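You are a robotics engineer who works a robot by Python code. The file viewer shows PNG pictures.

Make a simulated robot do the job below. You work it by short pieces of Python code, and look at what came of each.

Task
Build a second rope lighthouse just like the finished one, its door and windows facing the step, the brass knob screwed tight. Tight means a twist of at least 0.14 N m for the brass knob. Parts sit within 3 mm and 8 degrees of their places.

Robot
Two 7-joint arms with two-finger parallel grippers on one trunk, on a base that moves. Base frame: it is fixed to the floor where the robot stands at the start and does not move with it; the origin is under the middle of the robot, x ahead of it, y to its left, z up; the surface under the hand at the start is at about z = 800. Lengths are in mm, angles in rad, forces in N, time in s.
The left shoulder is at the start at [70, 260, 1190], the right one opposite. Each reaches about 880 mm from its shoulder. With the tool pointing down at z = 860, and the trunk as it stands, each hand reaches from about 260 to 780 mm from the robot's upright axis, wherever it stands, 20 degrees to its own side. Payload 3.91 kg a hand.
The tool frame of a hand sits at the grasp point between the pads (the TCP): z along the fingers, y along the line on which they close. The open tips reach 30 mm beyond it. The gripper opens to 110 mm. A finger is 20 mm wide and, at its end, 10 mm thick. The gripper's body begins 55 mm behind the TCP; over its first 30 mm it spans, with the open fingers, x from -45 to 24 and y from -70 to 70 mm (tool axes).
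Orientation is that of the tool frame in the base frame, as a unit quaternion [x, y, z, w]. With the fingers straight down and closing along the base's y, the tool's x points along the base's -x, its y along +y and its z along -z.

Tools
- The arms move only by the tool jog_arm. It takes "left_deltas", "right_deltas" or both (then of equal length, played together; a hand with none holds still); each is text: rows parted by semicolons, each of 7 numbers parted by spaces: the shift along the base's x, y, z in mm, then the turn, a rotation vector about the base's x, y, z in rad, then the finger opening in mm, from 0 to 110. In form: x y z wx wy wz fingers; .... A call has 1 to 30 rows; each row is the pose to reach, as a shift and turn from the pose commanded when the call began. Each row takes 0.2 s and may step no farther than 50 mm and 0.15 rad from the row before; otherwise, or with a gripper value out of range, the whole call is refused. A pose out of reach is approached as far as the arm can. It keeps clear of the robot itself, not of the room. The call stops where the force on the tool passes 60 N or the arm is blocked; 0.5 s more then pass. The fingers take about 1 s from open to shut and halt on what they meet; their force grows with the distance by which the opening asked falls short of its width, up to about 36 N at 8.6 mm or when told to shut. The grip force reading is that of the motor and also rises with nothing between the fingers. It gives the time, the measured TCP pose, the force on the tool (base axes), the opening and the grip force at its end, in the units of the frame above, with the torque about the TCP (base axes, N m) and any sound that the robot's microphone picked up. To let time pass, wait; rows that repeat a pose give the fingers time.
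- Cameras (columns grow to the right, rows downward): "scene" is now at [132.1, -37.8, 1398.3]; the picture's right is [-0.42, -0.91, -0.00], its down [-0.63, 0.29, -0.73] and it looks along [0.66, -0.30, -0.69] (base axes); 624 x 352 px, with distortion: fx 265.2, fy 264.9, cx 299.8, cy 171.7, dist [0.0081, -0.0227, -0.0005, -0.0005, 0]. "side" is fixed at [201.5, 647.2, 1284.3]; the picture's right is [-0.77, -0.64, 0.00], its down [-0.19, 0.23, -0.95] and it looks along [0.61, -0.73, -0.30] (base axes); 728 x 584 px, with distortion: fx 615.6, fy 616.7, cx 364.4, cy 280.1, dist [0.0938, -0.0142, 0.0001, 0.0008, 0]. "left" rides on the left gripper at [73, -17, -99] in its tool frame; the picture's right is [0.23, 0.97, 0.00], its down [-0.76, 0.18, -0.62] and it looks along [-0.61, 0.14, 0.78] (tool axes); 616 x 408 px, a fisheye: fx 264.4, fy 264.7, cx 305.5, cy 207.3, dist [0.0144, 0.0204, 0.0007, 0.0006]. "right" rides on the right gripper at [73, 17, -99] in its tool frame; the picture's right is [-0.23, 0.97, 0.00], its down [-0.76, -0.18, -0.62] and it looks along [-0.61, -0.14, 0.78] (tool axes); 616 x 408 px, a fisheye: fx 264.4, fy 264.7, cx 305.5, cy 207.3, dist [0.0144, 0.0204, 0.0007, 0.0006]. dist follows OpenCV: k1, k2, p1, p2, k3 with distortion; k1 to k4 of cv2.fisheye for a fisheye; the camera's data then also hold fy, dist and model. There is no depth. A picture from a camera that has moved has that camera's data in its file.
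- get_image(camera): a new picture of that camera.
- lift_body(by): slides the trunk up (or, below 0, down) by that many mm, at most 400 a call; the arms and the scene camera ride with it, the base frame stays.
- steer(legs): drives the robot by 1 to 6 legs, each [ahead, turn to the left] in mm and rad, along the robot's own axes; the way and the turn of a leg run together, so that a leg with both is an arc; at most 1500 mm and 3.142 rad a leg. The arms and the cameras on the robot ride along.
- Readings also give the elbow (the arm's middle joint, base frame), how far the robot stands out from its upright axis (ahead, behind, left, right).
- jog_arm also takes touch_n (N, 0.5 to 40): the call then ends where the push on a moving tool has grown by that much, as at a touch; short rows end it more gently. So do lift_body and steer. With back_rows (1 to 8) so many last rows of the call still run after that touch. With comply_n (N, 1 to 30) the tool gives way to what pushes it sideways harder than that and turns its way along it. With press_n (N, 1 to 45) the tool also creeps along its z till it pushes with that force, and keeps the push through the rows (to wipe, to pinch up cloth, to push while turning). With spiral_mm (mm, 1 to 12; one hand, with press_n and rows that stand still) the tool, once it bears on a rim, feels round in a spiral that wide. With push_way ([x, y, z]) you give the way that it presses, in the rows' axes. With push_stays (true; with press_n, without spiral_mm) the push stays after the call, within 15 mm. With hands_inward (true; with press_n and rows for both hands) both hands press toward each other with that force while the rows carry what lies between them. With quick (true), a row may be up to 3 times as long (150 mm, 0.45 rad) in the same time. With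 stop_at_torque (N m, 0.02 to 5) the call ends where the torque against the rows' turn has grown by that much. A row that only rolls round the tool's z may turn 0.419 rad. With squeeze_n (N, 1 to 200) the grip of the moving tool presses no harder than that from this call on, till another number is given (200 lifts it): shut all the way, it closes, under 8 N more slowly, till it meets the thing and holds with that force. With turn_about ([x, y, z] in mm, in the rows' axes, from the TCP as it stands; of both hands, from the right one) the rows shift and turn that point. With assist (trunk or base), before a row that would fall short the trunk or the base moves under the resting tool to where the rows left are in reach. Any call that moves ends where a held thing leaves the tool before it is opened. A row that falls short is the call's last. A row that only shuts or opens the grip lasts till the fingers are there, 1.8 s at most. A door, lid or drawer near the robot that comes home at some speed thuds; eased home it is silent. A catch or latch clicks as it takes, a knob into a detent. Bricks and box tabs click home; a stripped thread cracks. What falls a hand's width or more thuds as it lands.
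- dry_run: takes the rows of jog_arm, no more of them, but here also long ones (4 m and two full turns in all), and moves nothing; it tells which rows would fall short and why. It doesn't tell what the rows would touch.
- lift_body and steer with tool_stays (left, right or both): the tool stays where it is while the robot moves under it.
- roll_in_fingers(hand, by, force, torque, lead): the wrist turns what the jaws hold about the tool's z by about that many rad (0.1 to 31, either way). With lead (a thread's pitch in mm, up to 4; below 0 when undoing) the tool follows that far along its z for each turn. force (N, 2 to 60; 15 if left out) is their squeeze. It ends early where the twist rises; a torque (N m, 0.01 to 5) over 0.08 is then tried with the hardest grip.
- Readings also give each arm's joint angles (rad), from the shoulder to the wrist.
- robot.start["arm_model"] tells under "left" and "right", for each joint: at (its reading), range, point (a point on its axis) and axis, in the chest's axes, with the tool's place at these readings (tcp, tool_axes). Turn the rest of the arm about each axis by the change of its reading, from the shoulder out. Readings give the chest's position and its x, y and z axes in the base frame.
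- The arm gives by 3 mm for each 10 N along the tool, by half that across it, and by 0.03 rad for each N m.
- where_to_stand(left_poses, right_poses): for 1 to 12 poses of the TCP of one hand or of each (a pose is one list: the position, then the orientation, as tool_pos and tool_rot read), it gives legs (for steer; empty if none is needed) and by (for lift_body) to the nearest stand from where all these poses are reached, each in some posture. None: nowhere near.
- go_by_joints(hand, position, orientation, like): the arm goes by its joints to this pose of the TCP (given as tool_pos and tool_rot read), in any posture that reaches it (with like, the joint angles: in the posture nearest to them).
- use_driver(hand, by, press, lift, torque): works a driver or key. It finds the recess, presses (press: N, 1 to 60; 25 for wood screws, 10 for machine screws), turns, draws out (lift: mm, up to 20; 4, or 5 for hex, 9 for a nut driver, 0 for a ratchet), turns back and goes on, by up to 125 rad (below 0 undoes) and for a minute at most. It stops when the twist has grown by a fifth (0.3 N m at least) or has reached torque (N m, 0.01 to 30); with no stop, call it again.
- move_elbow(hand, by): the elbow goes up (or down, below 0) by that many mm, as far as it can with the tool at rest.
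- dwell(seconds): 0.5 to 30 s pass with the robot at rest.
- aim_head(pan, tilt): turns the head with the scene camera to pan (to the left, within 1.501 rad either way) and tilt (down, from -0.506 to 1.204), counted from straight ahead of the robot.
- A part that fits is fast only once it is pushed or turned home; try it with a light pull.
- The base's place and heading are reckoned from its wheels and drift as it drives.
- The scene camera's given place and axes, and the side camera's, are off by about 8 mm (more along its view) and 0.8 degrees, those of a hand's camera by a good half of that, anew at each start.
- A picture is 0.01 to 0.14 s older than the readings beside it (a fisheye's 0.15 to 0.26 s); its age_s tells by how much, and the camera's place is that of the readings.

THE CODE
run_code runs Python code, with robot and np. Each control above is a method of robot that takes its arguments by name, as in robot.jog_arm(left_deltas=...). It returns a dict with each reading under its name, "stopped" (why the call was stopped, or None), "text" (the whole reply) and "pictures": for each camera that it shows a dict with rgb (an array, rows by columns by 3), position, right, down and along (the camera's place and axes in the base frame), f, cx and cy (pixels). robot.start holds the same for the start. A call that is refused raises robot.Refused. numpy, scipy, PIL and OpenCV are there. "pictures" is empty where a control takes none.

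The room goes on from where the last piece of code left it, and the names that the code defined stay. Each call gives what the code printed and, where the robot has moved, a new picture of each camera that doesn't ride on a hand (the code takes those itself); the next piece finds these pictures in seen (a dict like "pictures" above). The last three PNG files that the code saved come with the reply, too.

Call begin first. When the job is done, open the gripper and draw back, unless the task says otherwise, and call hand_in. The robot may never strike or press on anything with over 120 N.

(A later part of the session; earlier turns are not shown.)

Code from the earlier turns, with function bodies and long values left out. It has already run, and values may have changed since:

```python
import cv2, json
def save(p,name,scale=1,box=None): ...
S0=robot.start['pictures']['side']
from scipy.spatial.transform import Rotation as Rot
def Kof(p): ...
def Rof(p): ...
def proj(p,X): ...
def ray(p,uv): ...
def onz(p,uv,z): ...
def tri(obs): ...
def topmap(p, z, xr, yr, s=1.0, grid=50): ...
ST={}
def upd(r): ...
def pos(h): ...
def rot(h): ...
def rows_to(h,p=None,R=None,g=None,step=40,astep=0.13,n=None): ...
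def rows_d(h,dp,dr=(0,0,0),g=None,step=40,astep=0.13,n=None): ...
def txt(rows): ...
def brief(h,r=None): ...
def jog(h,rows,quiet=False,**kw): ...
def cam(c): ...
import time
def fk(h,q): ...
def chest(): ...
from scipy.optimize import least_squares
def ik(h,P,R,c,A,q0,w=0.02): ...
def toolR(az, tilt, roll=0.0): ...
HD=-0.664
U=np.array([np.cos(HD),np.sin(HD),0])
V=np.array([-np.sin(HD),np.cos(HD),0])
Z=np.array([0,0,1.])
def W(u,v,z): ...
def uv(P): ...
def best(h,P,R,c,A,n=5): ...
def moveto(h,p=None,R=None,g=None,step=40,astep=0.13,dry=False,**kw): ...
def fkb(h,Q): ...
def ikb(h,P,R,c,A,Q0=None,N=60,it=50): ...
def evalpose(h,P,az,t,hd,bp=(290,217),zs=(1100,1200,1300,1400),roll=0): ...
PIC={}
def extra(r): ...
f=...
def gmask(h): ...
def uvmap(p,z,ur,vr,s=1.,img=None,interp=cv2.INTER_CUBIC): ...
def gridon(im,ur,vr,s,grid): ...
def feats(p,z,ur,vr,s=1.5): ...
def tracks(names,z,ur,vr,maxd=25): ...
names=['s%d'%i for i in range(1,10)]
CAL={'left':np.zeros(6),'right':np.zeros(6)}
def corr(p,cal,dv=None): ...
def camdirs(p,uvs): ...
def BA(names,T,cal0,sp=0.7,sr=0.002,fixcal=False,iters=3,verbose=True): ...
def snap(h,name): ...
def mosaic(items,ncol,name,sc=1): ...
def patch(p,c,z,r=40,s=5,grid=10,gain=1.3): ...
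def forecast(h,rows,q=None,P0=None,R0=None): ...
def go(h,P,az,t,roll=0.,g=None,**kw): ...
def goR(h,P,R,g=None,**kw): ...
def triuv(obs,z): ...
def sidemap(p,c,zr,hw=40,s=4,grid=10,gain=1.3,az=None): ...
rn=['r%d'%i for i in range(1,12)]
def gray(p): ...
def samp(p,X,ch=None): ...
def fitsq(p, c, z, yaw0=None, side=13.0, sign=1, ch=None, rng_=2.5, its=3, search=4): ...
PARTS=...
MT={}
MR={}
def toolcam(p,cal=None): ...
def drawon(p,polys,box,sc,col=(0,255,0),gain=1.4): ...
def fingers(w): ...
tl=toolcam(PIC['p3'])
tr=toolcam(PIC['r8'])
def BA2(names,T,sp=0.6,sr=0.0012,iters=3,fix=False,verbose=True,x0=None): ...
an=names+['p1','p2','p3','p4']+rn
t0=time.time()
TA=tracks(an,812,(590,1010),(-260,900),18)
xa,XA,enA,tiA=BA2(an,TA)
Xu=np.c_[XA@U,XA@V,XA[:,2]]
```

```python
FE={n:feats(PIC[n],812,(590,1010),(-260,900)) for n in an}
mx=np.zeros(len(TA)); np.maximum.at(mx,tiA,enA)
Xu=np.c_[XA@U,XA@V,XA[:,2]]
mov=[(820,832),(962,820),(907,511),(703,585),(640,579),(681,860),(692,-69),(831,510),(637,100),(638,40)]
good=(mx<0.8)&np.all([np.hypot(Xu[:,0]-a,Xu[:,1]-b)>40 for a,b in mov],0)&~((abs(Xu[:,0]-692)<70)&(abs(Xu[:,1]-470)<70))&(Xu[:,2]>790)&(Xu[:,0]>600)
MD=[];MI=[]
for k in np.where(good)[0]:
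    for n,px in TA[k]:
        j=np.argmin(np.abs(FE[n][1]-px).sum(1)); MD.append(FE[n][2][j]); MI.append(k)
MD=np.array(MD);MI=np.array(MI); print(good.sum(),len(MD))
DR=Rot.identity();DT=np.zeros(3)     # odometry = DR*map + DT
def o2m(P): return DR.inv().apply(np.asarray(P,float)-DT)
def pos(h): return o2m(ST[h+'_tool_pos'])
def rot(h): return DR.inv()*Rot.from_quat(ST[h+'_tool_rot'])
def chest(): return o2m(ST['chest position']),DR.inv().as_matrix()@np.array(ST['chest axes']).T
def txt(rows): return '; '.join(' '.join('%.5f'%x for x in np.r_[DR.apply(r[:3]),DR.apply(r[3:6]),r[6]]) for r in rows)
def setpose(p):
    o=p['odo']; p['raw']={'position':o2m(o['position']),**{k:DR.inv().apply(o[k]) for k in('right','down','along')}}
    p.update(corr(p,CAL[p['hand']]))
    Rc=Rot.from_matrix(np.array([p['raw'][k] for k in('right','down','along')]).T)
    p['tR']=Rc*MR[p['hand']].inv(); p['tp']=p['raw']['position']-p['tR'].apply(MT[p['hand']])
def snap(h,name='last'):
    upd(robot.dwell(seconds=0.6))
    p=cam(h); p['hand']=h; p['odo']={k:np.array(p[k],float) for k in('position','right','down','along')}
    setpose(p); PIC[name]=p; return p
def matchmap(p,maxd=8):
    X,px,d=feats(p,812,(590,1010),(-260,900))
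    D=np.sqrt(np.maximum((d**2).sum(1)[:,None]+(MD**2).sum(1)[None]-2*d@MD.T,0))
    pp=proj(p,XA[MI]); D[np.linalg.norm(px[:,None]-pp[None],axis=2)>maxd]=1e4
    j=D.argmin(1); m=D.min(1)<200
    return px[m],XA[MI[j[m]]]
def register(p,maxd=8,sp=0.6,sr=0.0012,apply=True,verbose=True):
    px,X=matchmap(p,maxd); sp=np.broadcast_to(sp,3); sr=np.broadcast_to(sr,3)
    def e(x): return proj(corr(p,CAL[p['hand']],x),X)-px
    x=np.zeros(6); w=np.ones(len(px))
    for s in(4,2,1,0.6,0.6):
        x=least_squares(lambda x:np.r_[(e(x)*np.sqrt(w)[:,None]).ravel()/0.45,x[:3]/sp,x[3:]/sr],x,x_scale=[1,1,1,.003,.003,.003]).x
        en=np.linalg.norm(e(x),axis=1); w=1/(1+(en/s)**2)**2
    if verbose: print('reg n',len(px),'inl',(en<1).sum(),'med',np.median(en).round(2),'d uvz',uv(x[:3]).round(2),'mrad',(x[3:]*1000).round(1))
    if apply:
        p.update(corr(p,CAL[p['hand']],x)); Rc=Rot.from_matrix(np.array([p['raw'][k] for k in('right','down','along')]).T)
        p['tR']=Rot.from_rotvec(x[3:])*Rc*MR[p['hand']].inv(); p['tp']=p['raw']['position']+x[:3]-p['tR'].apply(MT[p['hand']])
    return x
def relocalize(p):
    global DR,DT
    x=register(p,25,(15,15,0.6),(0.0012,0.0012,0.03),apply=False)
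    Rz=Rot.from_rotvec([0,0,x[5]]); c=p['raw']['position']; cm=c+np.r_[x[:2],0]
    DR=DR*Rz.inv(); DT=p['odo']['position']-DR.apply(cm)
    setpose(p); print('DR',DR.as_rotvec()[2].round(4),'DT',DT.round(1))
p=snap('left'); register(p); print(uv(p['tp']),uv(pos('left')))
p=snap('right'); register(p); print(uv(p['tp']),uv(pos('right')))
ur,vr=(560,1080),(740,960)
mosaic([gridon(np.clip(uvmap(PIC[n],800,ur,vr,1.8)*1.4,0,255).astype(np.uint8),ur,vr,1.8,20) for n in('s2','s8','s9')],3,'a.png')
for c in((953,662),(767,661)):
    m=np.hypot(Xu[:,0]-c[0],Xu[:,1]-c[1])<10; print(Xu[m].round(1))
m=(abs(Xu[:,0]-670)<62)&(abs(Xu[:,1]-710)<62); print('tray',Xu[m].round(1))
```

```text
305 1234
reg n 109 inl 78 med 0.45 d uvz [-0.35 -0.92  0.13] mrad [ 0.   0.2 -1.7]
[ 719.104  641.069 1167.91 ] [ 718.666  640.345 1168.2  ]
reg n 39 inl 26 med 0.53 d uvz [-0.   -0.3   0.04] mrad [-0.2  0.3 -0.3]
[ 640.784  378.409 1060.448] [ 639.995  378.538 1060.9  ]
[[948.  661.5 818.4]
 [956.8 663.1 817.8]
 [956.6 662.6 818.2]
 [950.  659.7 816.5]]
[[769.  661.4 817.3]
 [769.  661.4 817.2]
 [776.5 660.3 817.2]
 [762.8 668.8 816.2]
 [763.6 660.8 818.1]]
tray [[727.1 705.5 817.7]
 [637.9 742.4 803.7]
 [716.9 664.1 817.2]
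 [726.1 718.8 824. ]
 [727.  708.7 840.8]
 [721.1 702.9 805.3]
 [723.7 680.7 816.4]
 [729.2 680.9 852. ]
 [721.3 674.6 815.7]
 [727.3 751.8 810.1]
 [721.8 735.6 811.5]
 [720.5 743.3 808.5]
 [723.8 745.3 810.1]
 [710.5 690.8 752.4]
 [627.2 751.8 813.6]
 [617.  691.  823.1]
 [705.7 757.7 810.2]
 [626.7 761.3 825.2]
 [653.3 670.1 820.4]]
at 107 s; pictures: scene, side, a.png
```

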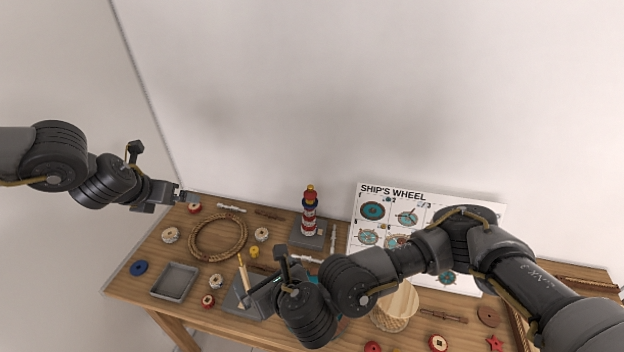

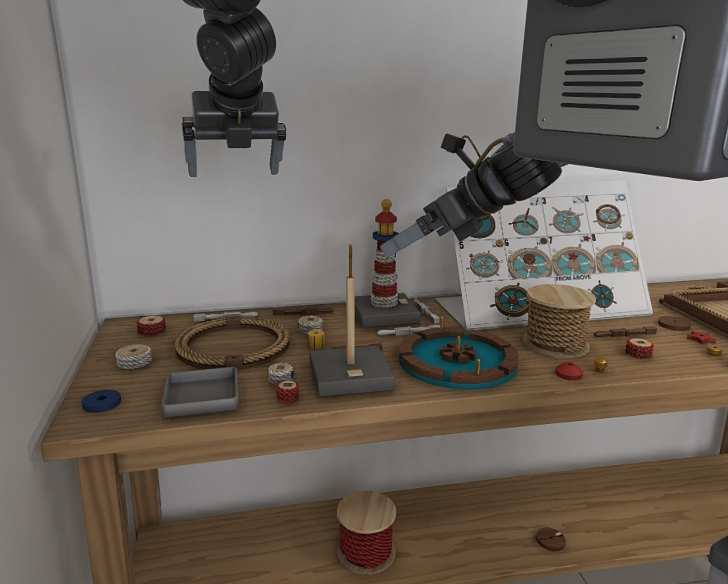

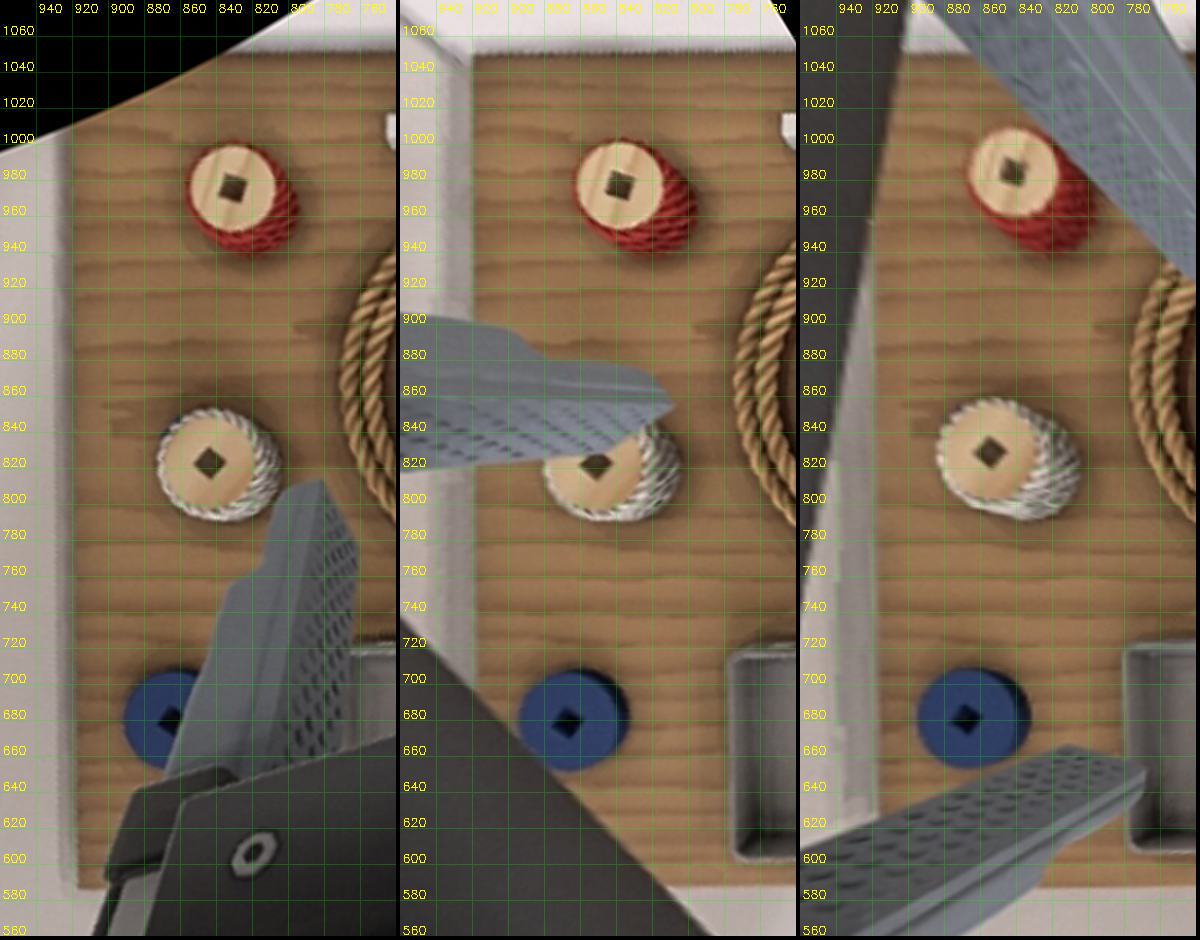

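```python
def parkR():
    c,A=chest(); goR('right',c+A@np.array([470,-300,-120]),Rot.from_matrix(A)*toolR(0.1,0.0))
go('right',(700,250,1180),0.8,0.5)
parkR()
def turn_to(hd):
    r=upd(robot.steer(legs=[[0,hd-ST['robot x, y, heading'][2]]])); extra(r); print(ST['robot x, y, heading'],ST['stopped'],ST['stands out'],'L',uv(pos('left')).round(),'R',uv(pos('right')).round())
turn_to(-0.8)
go('left',(780,600,1170),0.6,0.4)
p=snap('left'); relocalize(p); register(p); save(p,'a.png',2)
```

```text
right uv [ 700.   250.9 1181.2] elb [ 756.   -5. 1507.] fc [ 487.  153. 1083.] q [ 1.9   0.36 -1.92  2.34 -1.15 -0.43 -0.08] F [-0.3, -0.5, -0.1] w 110.1
right uv [ 785.2   73.4 1280.1] elb [ 701. -152. 1589.] fc [ 710. -159. 1567.] q [ 2.28  0.68 -2.13  2.01 -1.27  0.44 -0.44] F [-0.4, 1.1, -0.5] w 110.1
[295.6, -1.1, -0.802] None [658.0, 284.0, 564.0, 559.0] L [ 879.  348. 1168.] R [ 664. -181. 1280.]
left uv [ 778.3  603.2 1170.8] elb [ 564.  729. 1480.] fc [ 566.  719. 1496.] q [ 2.07  1.09 -2.2   2.04 -1.33 -0.28  0.06] F [-0.3, 0.0, -0.7] w 109.9
reg n 61 inl 28 med 4.53 d uvz [ 0.48 -0.23  0.43] mrad [-0.  -0.3 -3.1]
DR 0.0031 DT [-0.2 -2.7 -0. ]
reg n 46 inl 29 med 0.47 d uvz [0.05 0.01 0.5 ] mrad [-0.1 -0.4  0.3]
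at 117 s; pictures: scene, side, a.png
```

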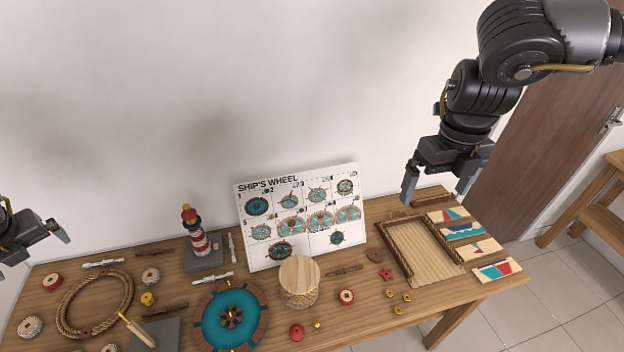

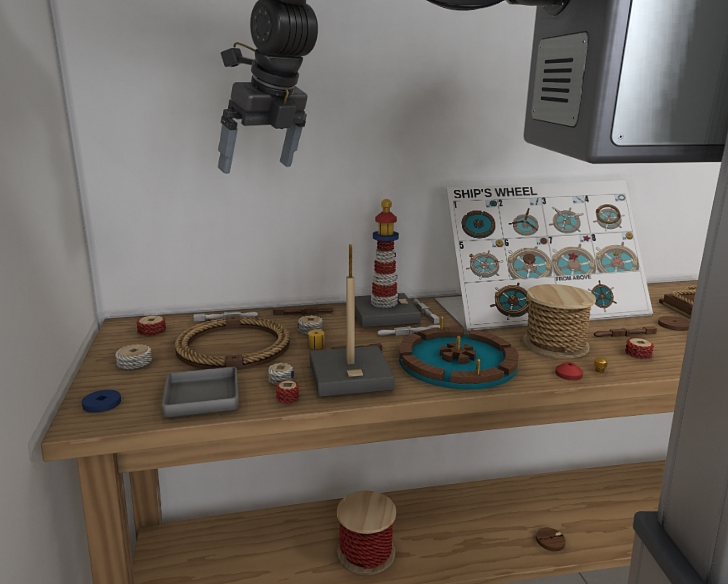

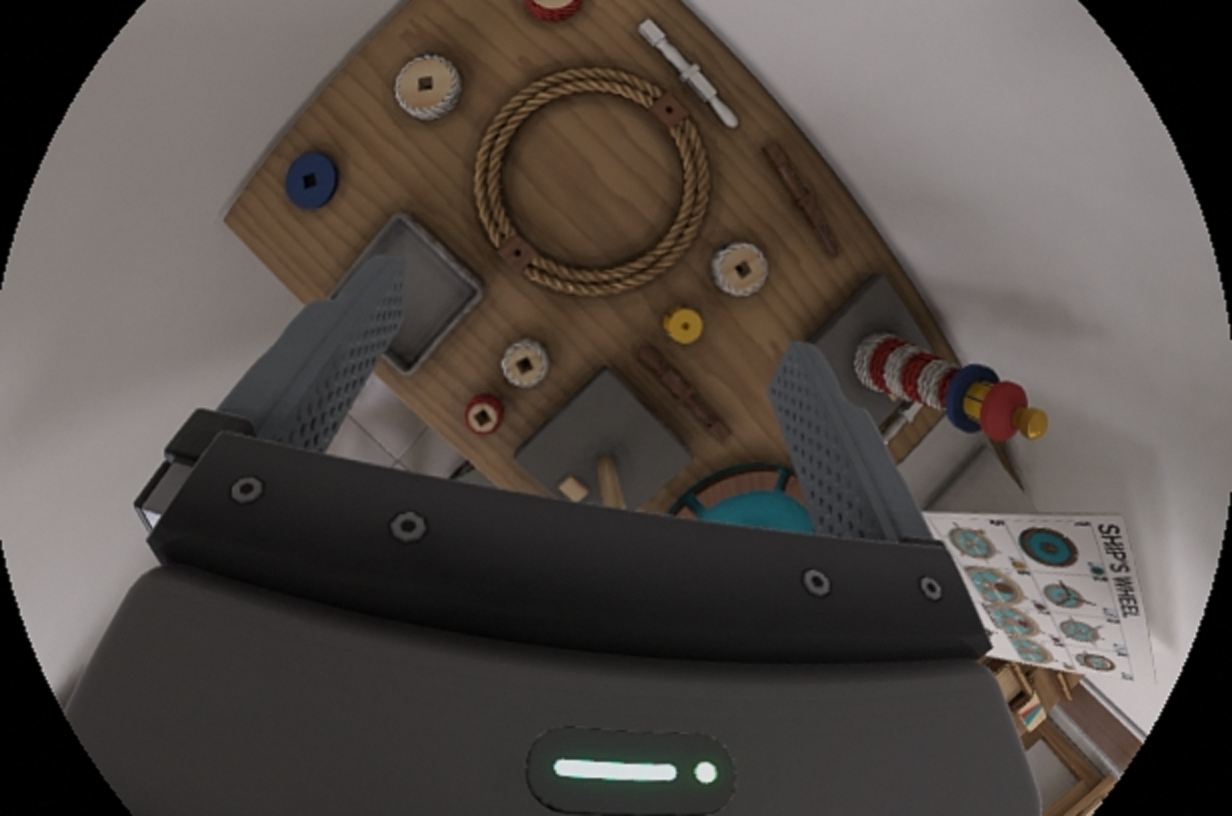

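```python
def evalp(h,P,az,t,roll=0,dz=(0,),hd=None):
    c,A=chest(); res=[]
    if hd is not None: A=Rot.from_rotvec([0,0,hd]).as_matrix()
    for z in dz:
        Q,err,mg,pts=ikb(h,W(*P),toolR(HD+az,t,roll),np.r_[c[:2],z if z>500 else c[2]+z],A,N=80)
        ok=(err<2)&(pts[:,3,2]>950)
        if ok.any():
            i=np.argmax(np.where(ok,mg,-1)); res.append('z%d m%.2f elb%s j5%s q%s'%(z,mg[i],uv(pts[i,3]).round(),uv(pts[i,4]).round(),Q[i].round(1)))
        else: res.append('z%d X%3d'%(z,err.min()))
    print(h,P,az,t); [print('    ',r) for r in res]
evalp('left',(820,832,833),-1.57,0,dz=(1100,1150,1200,1250))
evalp('left',(858,662,833),1.0,0,dz=(1150,1200))
evalp('left',(842,662,828),0.0,0.96,dz=(1150,1200,1300))
evalp('left',(953,806,828),0.9,0.96,dz=(1150,1200,1300))
evalp('left',(681,860,833),-1.57,0,dz=(1150,1200,1300))
```

```text
left (820, 832, 833) -1.57 0
     z1100 m0.33 elb[ 644.  653. 1142.] j5[ 771.  841. 1082.] q[ 1.8  0.7  2.2  0.7  1.1  0.7 -1.4]
     z1150 m0.25 elb[ 633.  635. 1023.] j5[ 832.  757. 1008.] q[ 1.   0.7  0.2  0.5  1.2 -1.8 -0.2]
     z1200 m0.43 elb[ 630.  626. 1053.] j5[ 823.  754. 1023.] q[ 1.   0.6  0.4  0.5  1.  -1.6 -0. ]
     z1250 m0.50 elb[ 576.  666. 1069.] j5[ 743.  826. 1028.] q[ 0.7  0.7  0.6  0.5 -0.7 -1.5  1.5]
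left (858, 662, 833) 1.0 0
     z1150 m0.38 elb[ 712.  491. 1187.] j5[ 832.  669. 1096.] q[1.7 0.2 2.1 1.2 1.1 0.4 1.3]
     z1200 m0.41 elb[ 712.  498. 1197.] j5[ 836.  669. 1097.] q[1.6 0.2 2.2 1.1 1.1 0.3 1.3]
left (842, 662, 828) 0.0 0.96
     z1150 m0.68 elb[401. 763. 974.] j5[628. 703. 967.] q[-0.1  1.1 -0.   1.8 -0.5 -0.6 -1.8]
     z1200 m0.78 elb[389. 724. 963.] j5[622. 698. 959.] q[-0.1  0.9  0.1  1.7 -0.5 -0.6 -2. ]
     z1300 m1.05 elb[ 479.  751. 1148.] j5[626. 691. 976.] q[ 0.5  1.2 -1.4  1.5  0.3 -0.4 -1.6]
left (953, 806, 828) 0.9 0.96
     z1150 m0.99 elb[ 563.  708. 1017.] j5[794. 705. 978.] q[ 0.9  1.  -0.9  1.1 -0.5 -1.  -1.2]
     z1200 m0.97 elb[550. 668. 990.] j5[779. 687. 946.] q[ 0.6  0.8 -0.5  1.  -0.  -1.  -1.9]
     z1300 m0.49 elb[ 654.  522. 1109.] j5[812. 639. 982.] q[1.  0.3 2.  0.5 0.  0.1 1.6]
left (681, 860, 833) -1.57 0
     z1150 m0.46 elb[ 642.  650. 1218.] j5[ 654.  849. 1095.] q[ 1.9  0.7  2.1  1.3  0.9  0.4 -1.9]
     z1200 m0.41 elb[ 647.  653. 1217.] j5[ 659.  854. 1097.] q[ 1.7  0.7  2.2  1.2  1.   0.3 -1.9]
     z1300 m0.34 elb[ 526.  630. 1036.] j5[ 700.  785. 1015.] q[ 0.5  0.6  0.7  0.9  1.1 -1.7 -0.2]
at 117 s; pictures: none, as the robot has not moved
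```

```python
def drive(d):
    r=upd(robot.steer(legs=[[d,0]])); extra(r); print(ST['robot x, y, heading'],ST['stopped'],uv(chest()[0]).round())
def lift_to(z):
    r=upd(robot.lift_body(by=z-ST['chest position'][2])); extra(r); print('trunk',ST['chest position'],ST['stopped'],'L',uv(pos('left')).round(),'R',uv(pos('right')).round())
drive(55)
go('left',(810,700,1170),0.3,0.25,0.3)
lift_to(1220)
p=snap('left'); relocalize(p); register(p)
go('left',(815,760,960),-1.57,0.0,0.0,g=85)
p=snap('left'); register(p); save(p,'a.png',2)
```

```text
[337.1, -34.7, -0.807] None [ 297.  175. 1400.]
left uv [ 802.5  699.4 1173. ] elb [ 524.  776. 1435.] fc [ 534.  777. 1436.] q [ 2.18  1.41 -2.17  1.83 -1.38 -0.09 -1.04] F [-0.5, -0.5, -0.7] w 109.9
trunk [335.3, -40.8, 1221.3] None L [801. 700. 991.] R [ 717. -188. 1099.]
reg n 81 inl 40 med 1.13 d uvz [ 0.47 -0.42  0.42] mrad [-0.1  0.2 -0.5]
DR 0.0036 DT [-0.3 -2.6 -0. ]
reg n 47 inl 35 med 0.54 d uvz [-0.04 -0.11  0.48] mrad [ 0.   0.1 -0.3]
left uv [816.1 761.4 962.4] elb [ 581.  752. 1276.] fc [ 583.  749. 1278.] q [ 2.11  1.22 -2.38  1.34 -1.32  0.25 -2.93] F [-0.3, -0.4, 1.0] w 85.0
reg n 23 inl 17 med 0.54 d uvz [-1.25 -0.34  0.35] mrad [0.5 1.3 0.2]
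at 128 s; pictures: scene, side, a.png
```

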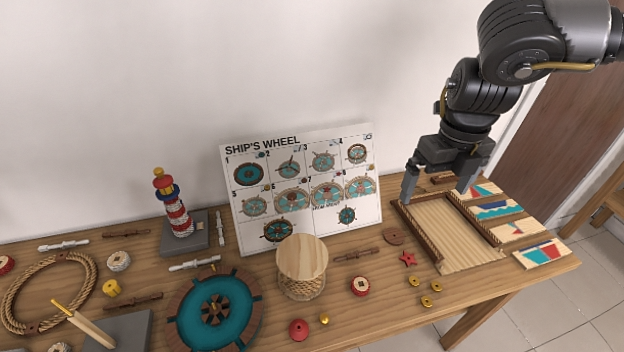

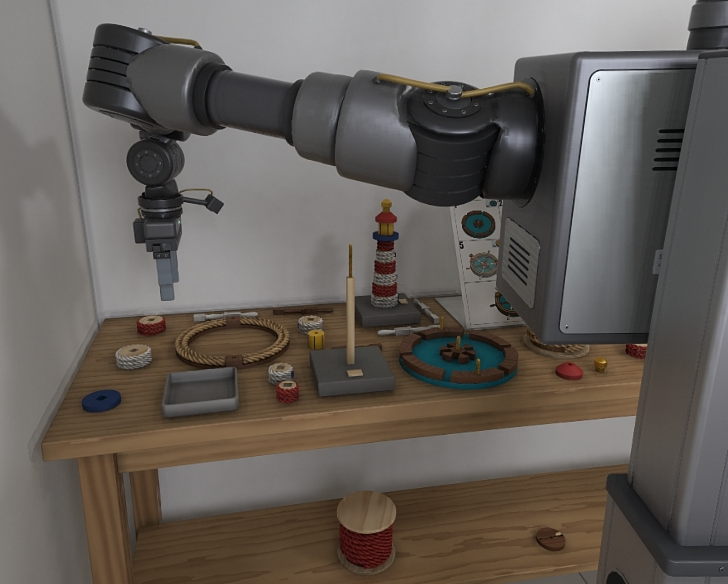

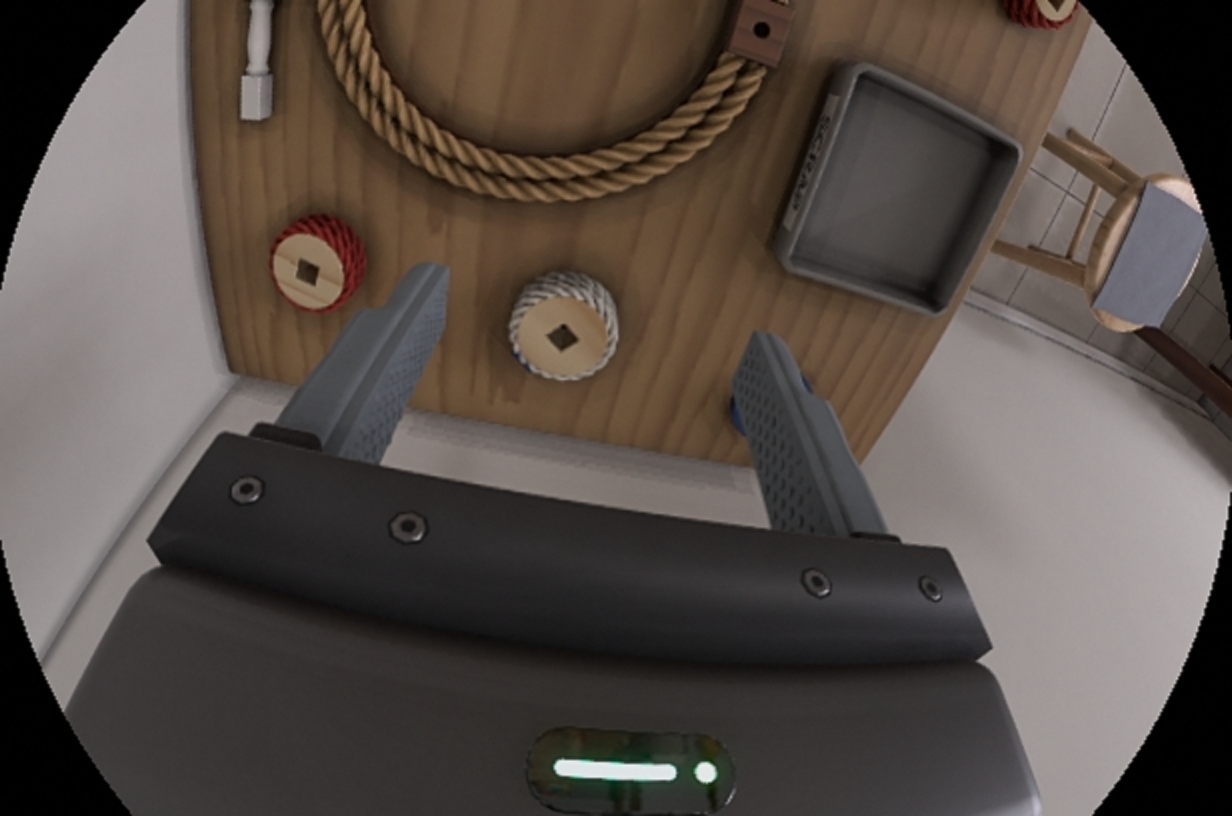

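```python
def joints(h):
    c,A=chest(); _,_,pts,_=fk(h,ST[h+'_joint angles']); return c+pts@A.T
J=joints('left'); print(np.array([uv(j) for j in J]).round(), proj(S0,J).round())
print(ST['stands out'],ST['robot x, y, heading'])
rows=rows_to('left',W(820,832,833),toolR(HD-1.4,0)); q,E,M=forecast('left',rows); print(q,M,np.array([uv(j) for j in E[-1]]).round())
print(robot.dry_run(left_deltas=txt(rows))['text'])
print(fitsq(p,(820,832),823.8))
robot.aim_head(pan=0.75,tilt=0.5); save(cam('scene'),'a.png',2)
```

```text
[[ 384.  352. 1218.]
 [ 394.  423. 1218.]
 [ 442.  524. 1238.]
 [ 582.  749. 1276.]
 [ 811.  744. 1228.]
 [ 815.  762. 1152.]
 [ 815.  761. 1097.]] [[503. 152.]
 [435. 153.]
 [333. 132.]
 [127.  92.]
 [157. 123.]
 [150. 172.]
 [154. 206.]]
[576.0, 284.0, 701.0, 557.0] [336.7, -34.3, -0.805]
[ 1.626  1.116 -2.402  0.92  -0.915  0.462 -2.876] [0.072 0.08  0.098 0.126] [[ 384.  352. 1218.]
 [ 394.  423. 1218.]
 [ 458.  517. 1221.]
 [ 625.  725. 1205.]
 [ 817.  798. 1092.]
 [ 820.  832. 1023.]
 [ 820.  832.  968.]]
every row is in reach
[819.611 831.398 -41.158  12.517   0.138]
at 129 s; pictures: scene, side, a.png
```

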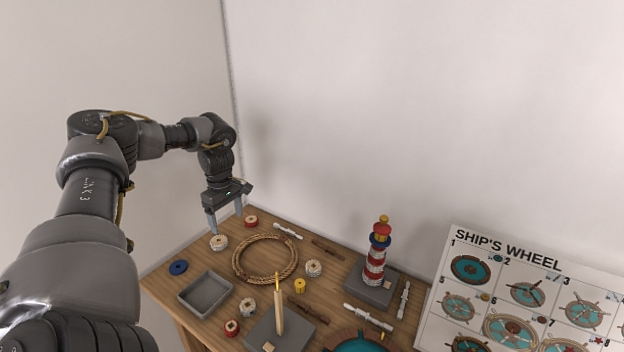

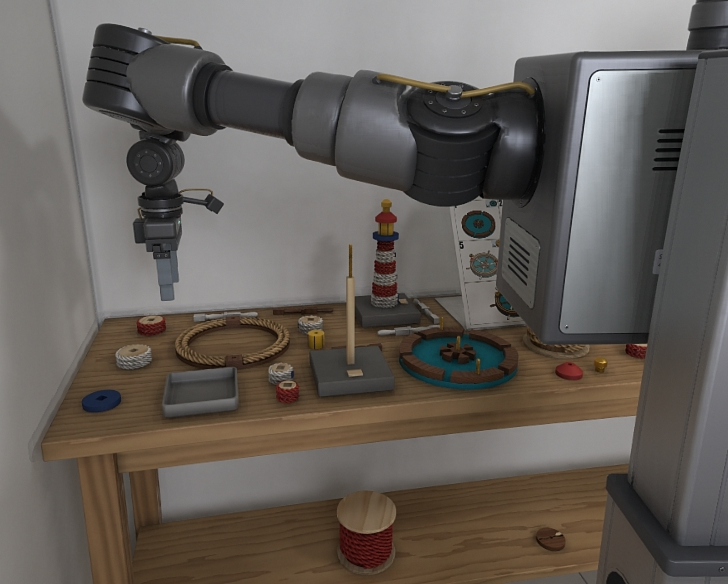

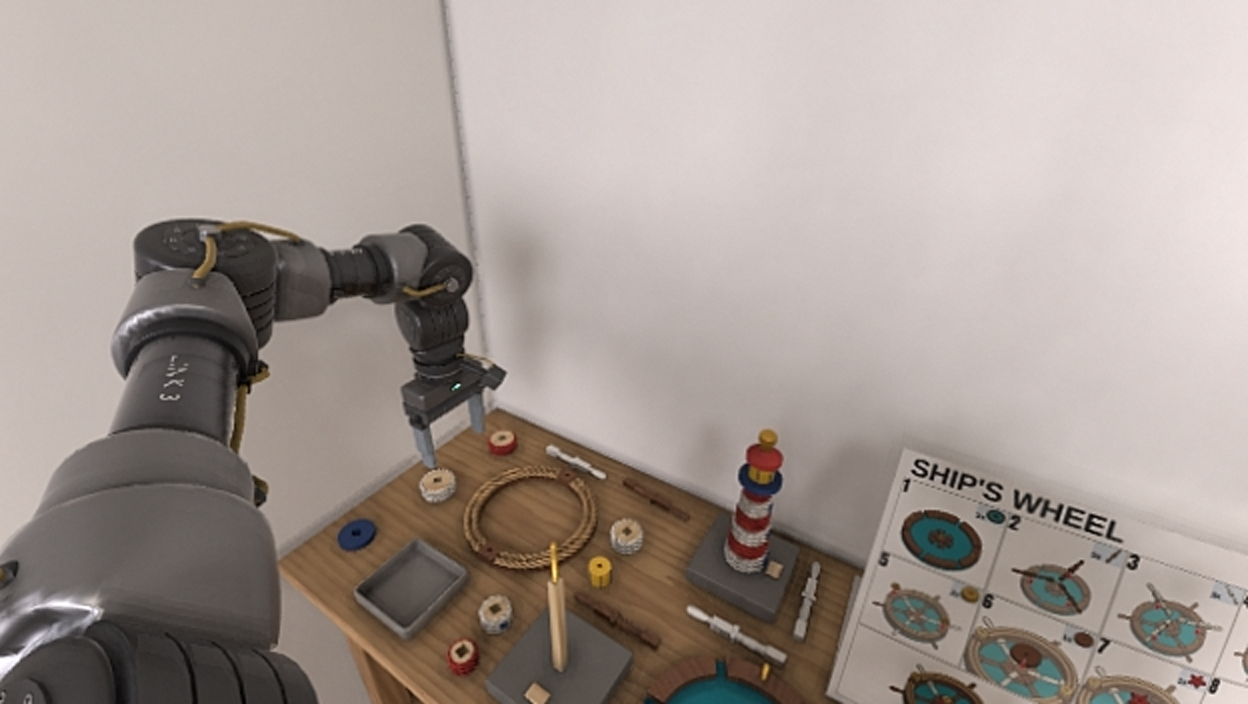

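```python
def grip(h,g,sq=None,n=1):
    kw={} if sq is None else {'squeeze_n':sq}
    r=jog(h,[[0,0,0,0,0,0,g]]*n,quiet=True,**kw); print('grip',h,'w',ST[h+'_width'],'gf',ST[h+'_grasp_force'],'F',ST[h+'_force']); return r
go('left',(819.7,831.6,885),-1.4,0.0,g=78)
p=snap('left'); f=fitsq(p,(820,832),823.8); print(f,uv(p['tp']),p['tR'].as_matrix()[:,2])
d=W(f[0],f[1],833.5)-p['tp']; print(uv(d))
jog('left',rows_d('left',d,step=15),touch_n=4)
p=snap('left'); print(uv(p['tp'])); save(p,'a.png',2)
```

```text
forecast elbow v [746. 741. 734.]
Traceback (most recent call last):
  File "code39", line 5, in <module>
    go('left',(819.7,831.6,885),-1.4,0.0,g=78)
    ~~^^^^^^^^^^^^^^^^^^^^^^^^^^^^^^^^^^^^^^^^
  File "code19", line 10, in go
    return goR(h,W(*P),toolR(HD+az,t,roll),g,**kw)
  File "code19", line 17, in goR
    if (E[:,3:6]@V).max()>max(evmax,uv(ST[h+'_elbow'])[1]+3): print('forecast elbow v',(E[:,3]@V).round()); raise RuntimeError('elbow')
                                                                                                            ^^^^^^^^^^^^^^^^^^^^^^^^^^^
RuntimeError: elbow
at 129 s; pictures: scene, side
```

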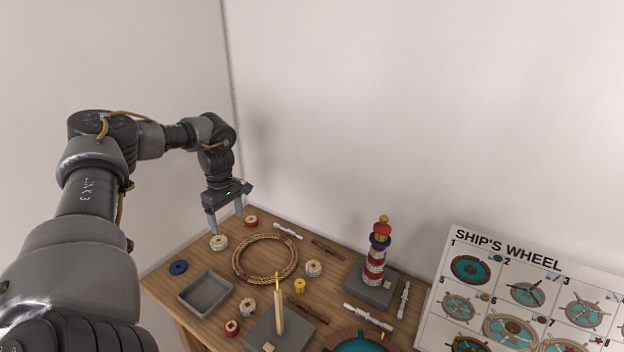

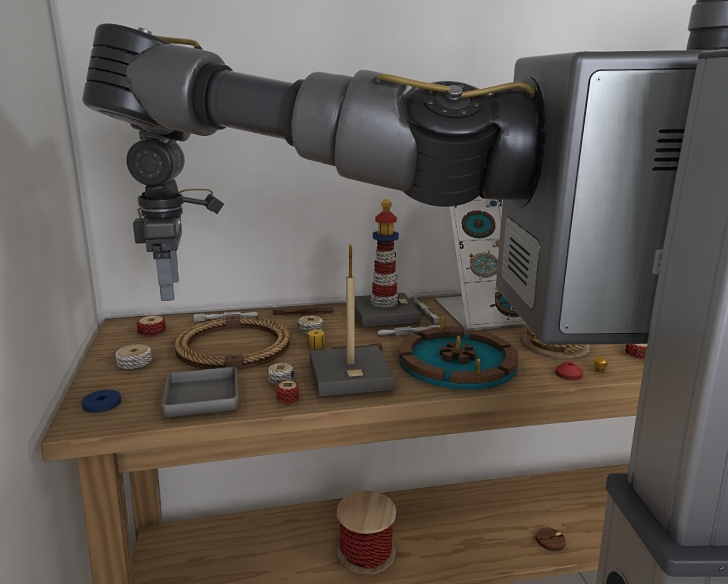

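```python
def goR(h,P,R,g=None,**kw):
    rows=rows_to(h,P,R,g,kw.pop('step',40),kw.pop('astep',0.13)); evmax=kw.pop('evmax',810); wmax=kw.pop('wmax',845)
    d=robot.dry_run(**{h+'_deltas':txt(rows)})
    if 'every row is in reach' not in d['text']:
        print('DRY:',d['text']); raise RuntimeError('not in reach')
    q,E,M=forecast(h,rows)
    if (E[:,3]@V).max()>max(evmax,uv(ST[h+'_elbow'])[1]+3) or (E[:,4:6]@V).max()>wmax: print('forecast v',(E[:,3:6]@V).round()); raise RuntimeError('wall')
    r=jog(h,rows,quiet=True,**kw)
    print(h,'uv',uv(pos(h)).round(1),'elb',uv(ST[h+'_elbow']).round(),'fc',uv(E[-1,3]).round(),'q',np.round(ST[h+'_joint angles'],2),'F',ST[h+'_force'],'w',ST[h+'_width'])
    if r['stopped'] and 'touch_n' not in kw: raise RuntimeError('stopped')
    return r
go('left',(819.7,831.6,885),-1.4,0.0,g=78)
p=snap('left'); f=fitsq(p,(820,832),823.8); print(f,uv(p['tp']),p['tR'].as_matrix()[:,2])
d=W(f[0],f[1],833.5)-p['tp']; print(uv(d))
jog('left',rows_d('left',d,step=15),touch_n=4)
p=snap('left'); print(uv(p['tp'])); save(p,'a.png',2)
```

```text
left uv [818.6 831.7 882.7] elb [ 613.  735. 1230.] fc [ 613.  734. 1235.] q [ 1.73  1.17 -2.3   0.96 -1.11  0.36 -2.97] F [-0.1, -0.7, 0.5] w 78.1
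[820.65  832.355 -41.04   12.727   0.052] [818.438 830.767 882.432] [ 0.003  0.007 -1.   ]
[  2.212   1.588 -48.932]
left t 133.3 pos [1159.2, 149.4, 835.2] F [0.8, -0.5, -0.7] T [0.01, 0.0, -0.02] w 78.1 gf 0.0 elb [940.2, 187.9, 1201.3] stop None
[821.165 831.366 834.564]
at 134 s; pictures: scene, side, a.png
```

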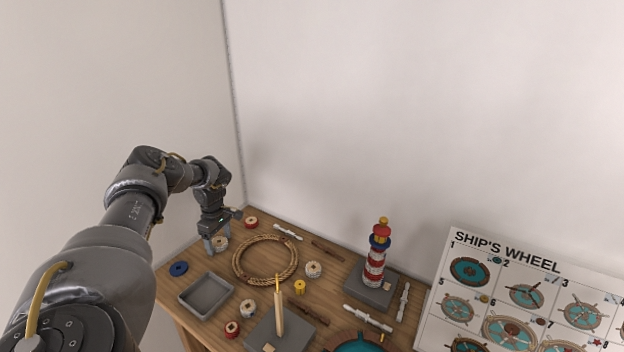

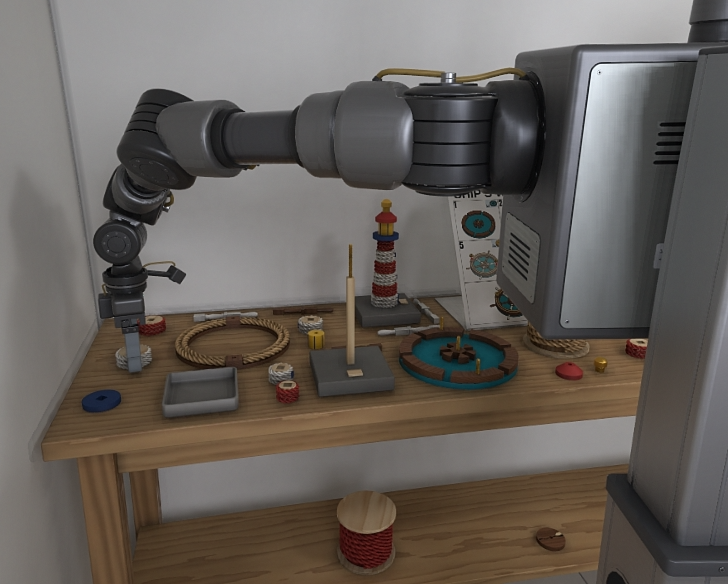

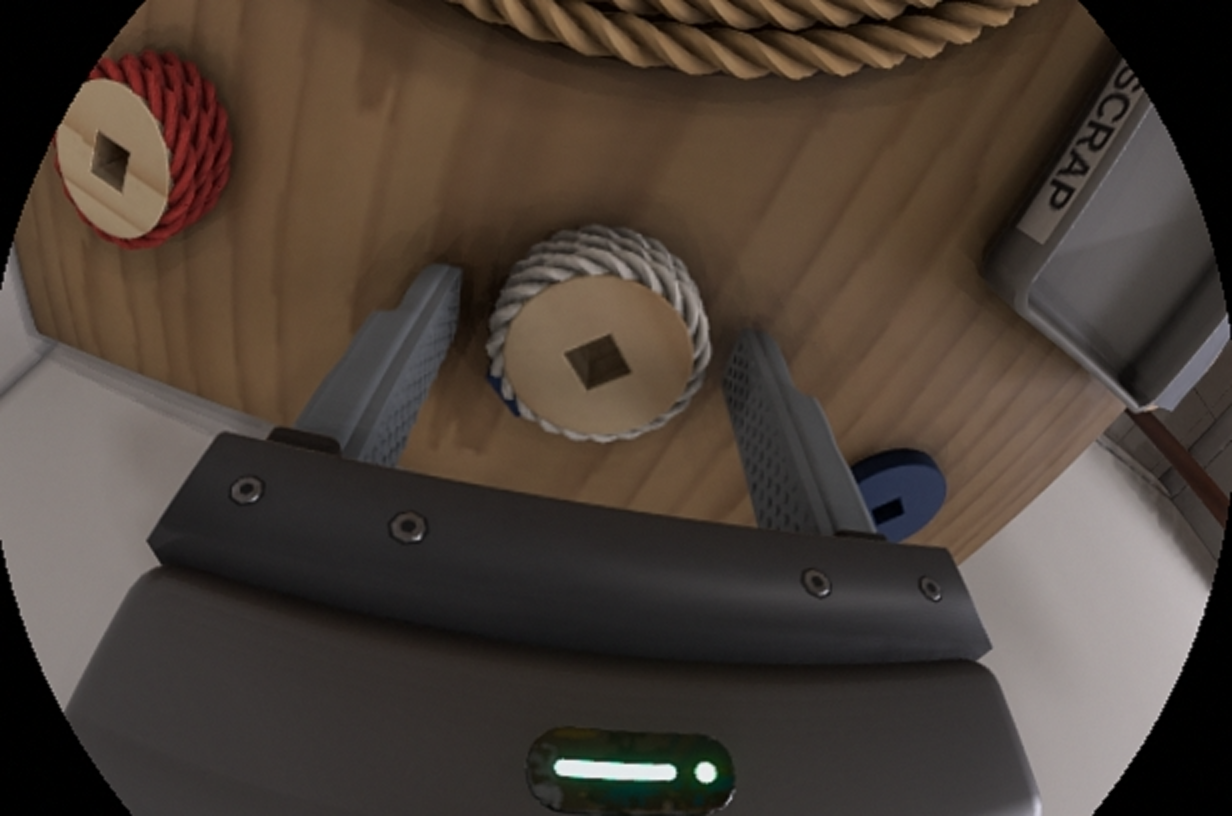

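```python
grip('left',0,10)
p=snap('left'); f0=fitsq(p,(820,832),823.8); print(f0,uv(p['tp']))
jog('left',rows_d('left',(0,0,60),step=20))
p=snap('left'); save(p,'a.png',1.5); print(ST['left_width'],ST['left_grasp_force'])
go('left',(850,700,900),-1.2,0.0)
go('left',(858,662,895),-1.4+2.88,0.0)
p=snap('left'); register(p); save(p,'b.png',1.5); print(uv(p['tp']),fitsq(p,uv(p['tp']),p['tp'][2]-10.5))
```

```text
grip left w 57.2 gf 9.1 F [0.5, 0.1, 0.5]
[821.26  832.785 -41.328  12.851   0.057] [822.033 831.738 835.592]
left t 138.0 pos [1159.6, 149.4, 893.7] F [-0.5, 0.2, -1.2] T [0.01, 0.01, 0.01] w 57.2 gf 9.1 elb [935.1, 200.1, 1238.2] stop None
57.2 9.6
left uv [850.  702.  900.7] elb [ 624.  723. 1239.] fc [ 627.  724. 1242.] q [ 1.75  1.12 -2.11  1.33 -1.23  0.17 -2.42] F [-0.6, 0.7, 0.4] w 57.2
left uv [856.1 661.8 895.8] elb [ 637.  717. 1224.] fc [ 635.  718. 1211.] q [ 1.64  1.1  -1.91  1.38 -1.3   0.09  0.35] F [0.3, 0.1, 0.2] w 57.2
reg n 20 inl 15 med 0.56 d uvz [-0.05 -0.67  0.47] mrad [-0.5  0.3  0. ]
[855.591 661.461 895.113] [855.701 661.025  33.933  12.713   0.077]
at 145 s; pictures: scene, side, a.png, b.png
```

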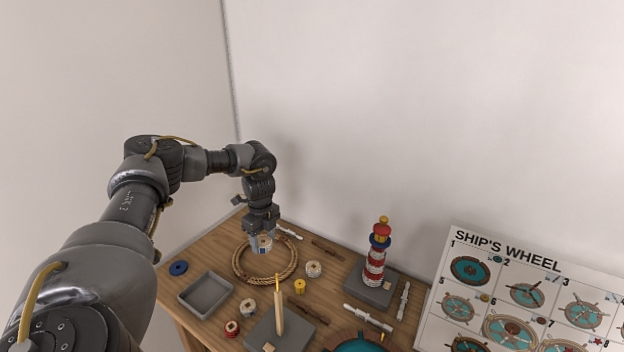

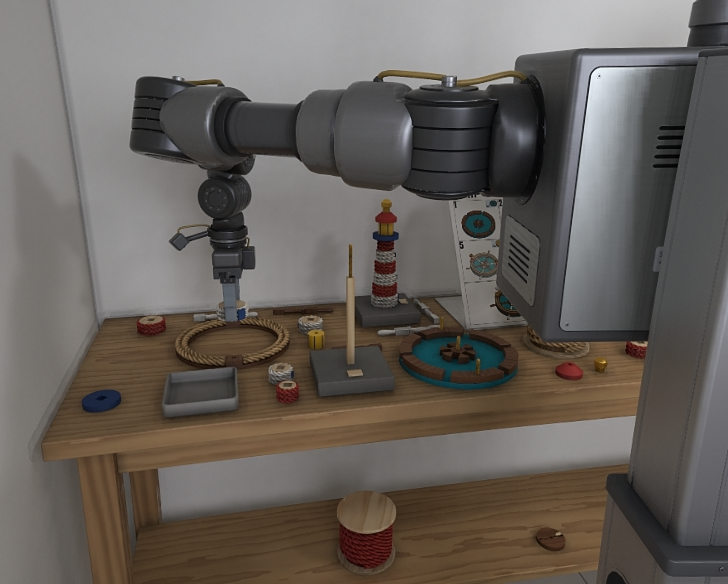

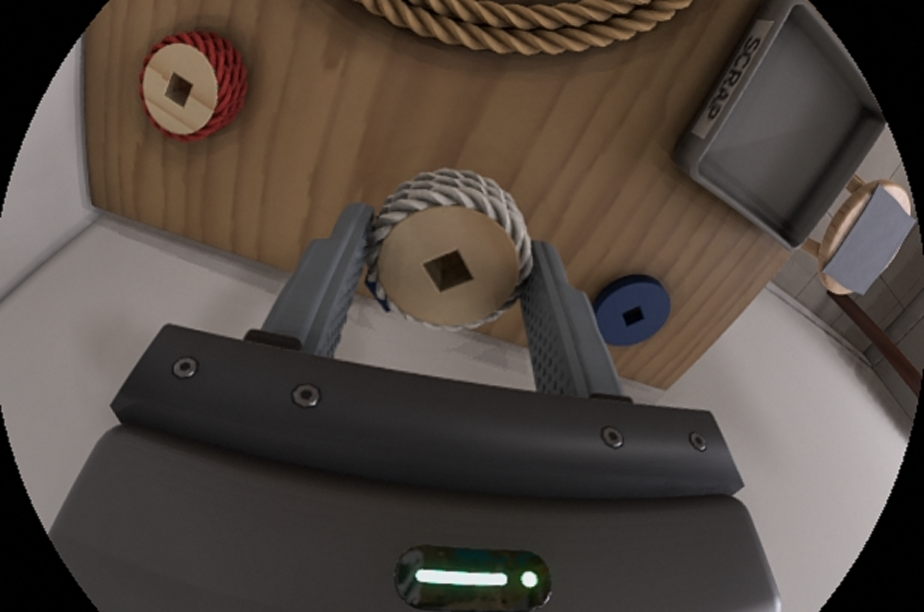

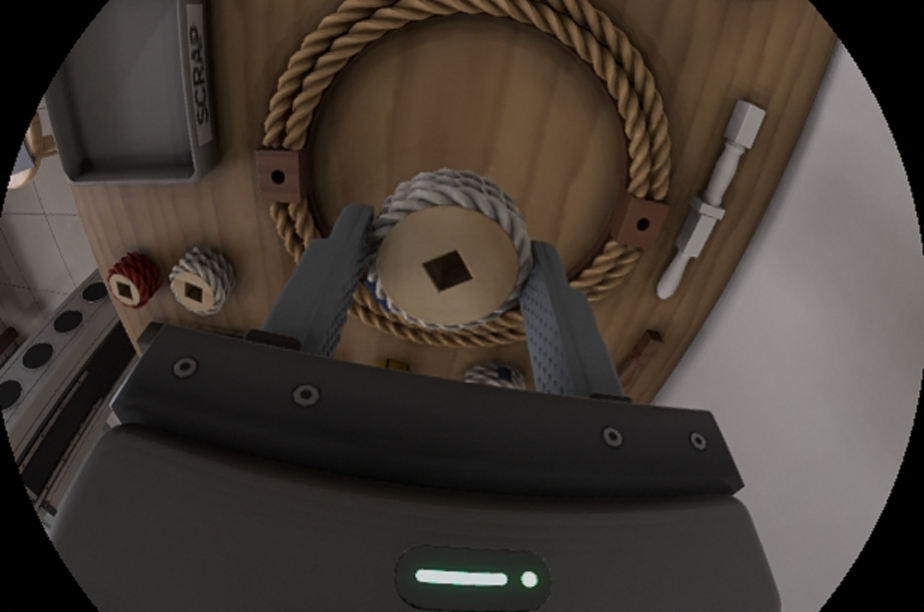

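```python
def fmean(h,t=0.8):
    upd(robot.dwell(seconds=t)); return DR.inv().apply(ST[h+'_force'])
print(fmean('left'))
jog('left',rows_d('left',W(2,0,-52),step=20))
jog('left',rows_d('left',(0,0,-12),step=1.5),touch_n=2.5)
print(fmean('left'),uv(pos('left')))
grip('left',76)
jog('left',rows_d('left',(0,0,70),step=25))
TILT=0.96
def gofs(az,zc=3.0,t=TILT,s=2.5):
    # TCP offset from the centre of a part's underside, for a slanted grip with the lowest fingertip corner zc above that underside
    hz=np.cos(az)*U+np.sin(az)*V
    return hz*(s-(30*np.sin(t)-10*np.cos(t)))+Z*(zc+30*np.cos(t)+10*np.sin(t))
print(uv(gofs(0)))
goR('left',W(858,662,800+60)+gofs(0.3),toolR(HD+0.3,TILT),g=78)
p=snap('left'); register(p); f=fitsq(p,(858,662),823.8); print(f,uv(p['tp'])); save(p,'a.png',2)
mosaic([sidemap(p,f,(780,850),40,6,10,1.5),sidemap(cam('side'),f,(800,870),40,6,10,1.5)],2,'b.png')
```

```text
[-0.399  0.401  0.   ]
left t 147.3 pos [1084.4, -8.1, 843.3] F [-0.6, 0.0, -1.5] T [0.01, 0.04, -0.02] w 57.2 gf 8.8 elb [943.9, 158.5, 1197.3] stop None
left t 149.3 pos [1084.4, -7.8, 836.1] F [-0.1, 0.4, 0.6] T [-0.02, 0.03, 0.03] w 57.2 gf 9.4 elb [944.1, 155.3, 1194.8] stop stopped in row 8 (left hand): the force on the tool changed by as much as was asked; the commanded pose now lies on the row's line, as far along as the tool got
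  >> stopped in row 8 (left hand): the force on the tool changed by as much as was asked; the commanded pose now lies on the row's line, as far along as the tool got
[0.501 0.398 0.8  ] [860.065 659.195 835.2  ]
grip left w 76.2 gf 0.0 F [0.6, 1.1, -0.4]
left t 152.7 pos [1083.9, -8.0, 904.5] F [0.0, -0.1, 0.7] T [0.05, 0.03, 0.02] w 76.2 gf 0.0 elb [939.8, 173.4, 1232.6] stop None
[-16.341  -0.     28.398]
left uv [840.1 657.5 888.5] elb [ 519.  781. 1190.] fc [ 519.  782. 1190.] q [ 1.47  1.44 -2.24  2.05  0.12 -0.96 -1.29] F [0.5, -0.1, -0.7] w 78.0
reg n 40 inl 31 med 0.4 d uvz [-0.31 -0.19 -0.43] mrad [0.3 0.2 0.5]
[858.765 660.362  33.572  12.549   0.092] [839.807 657.535 888.961]
at 156 s; pictures: scene, side, a.png, b.png
```

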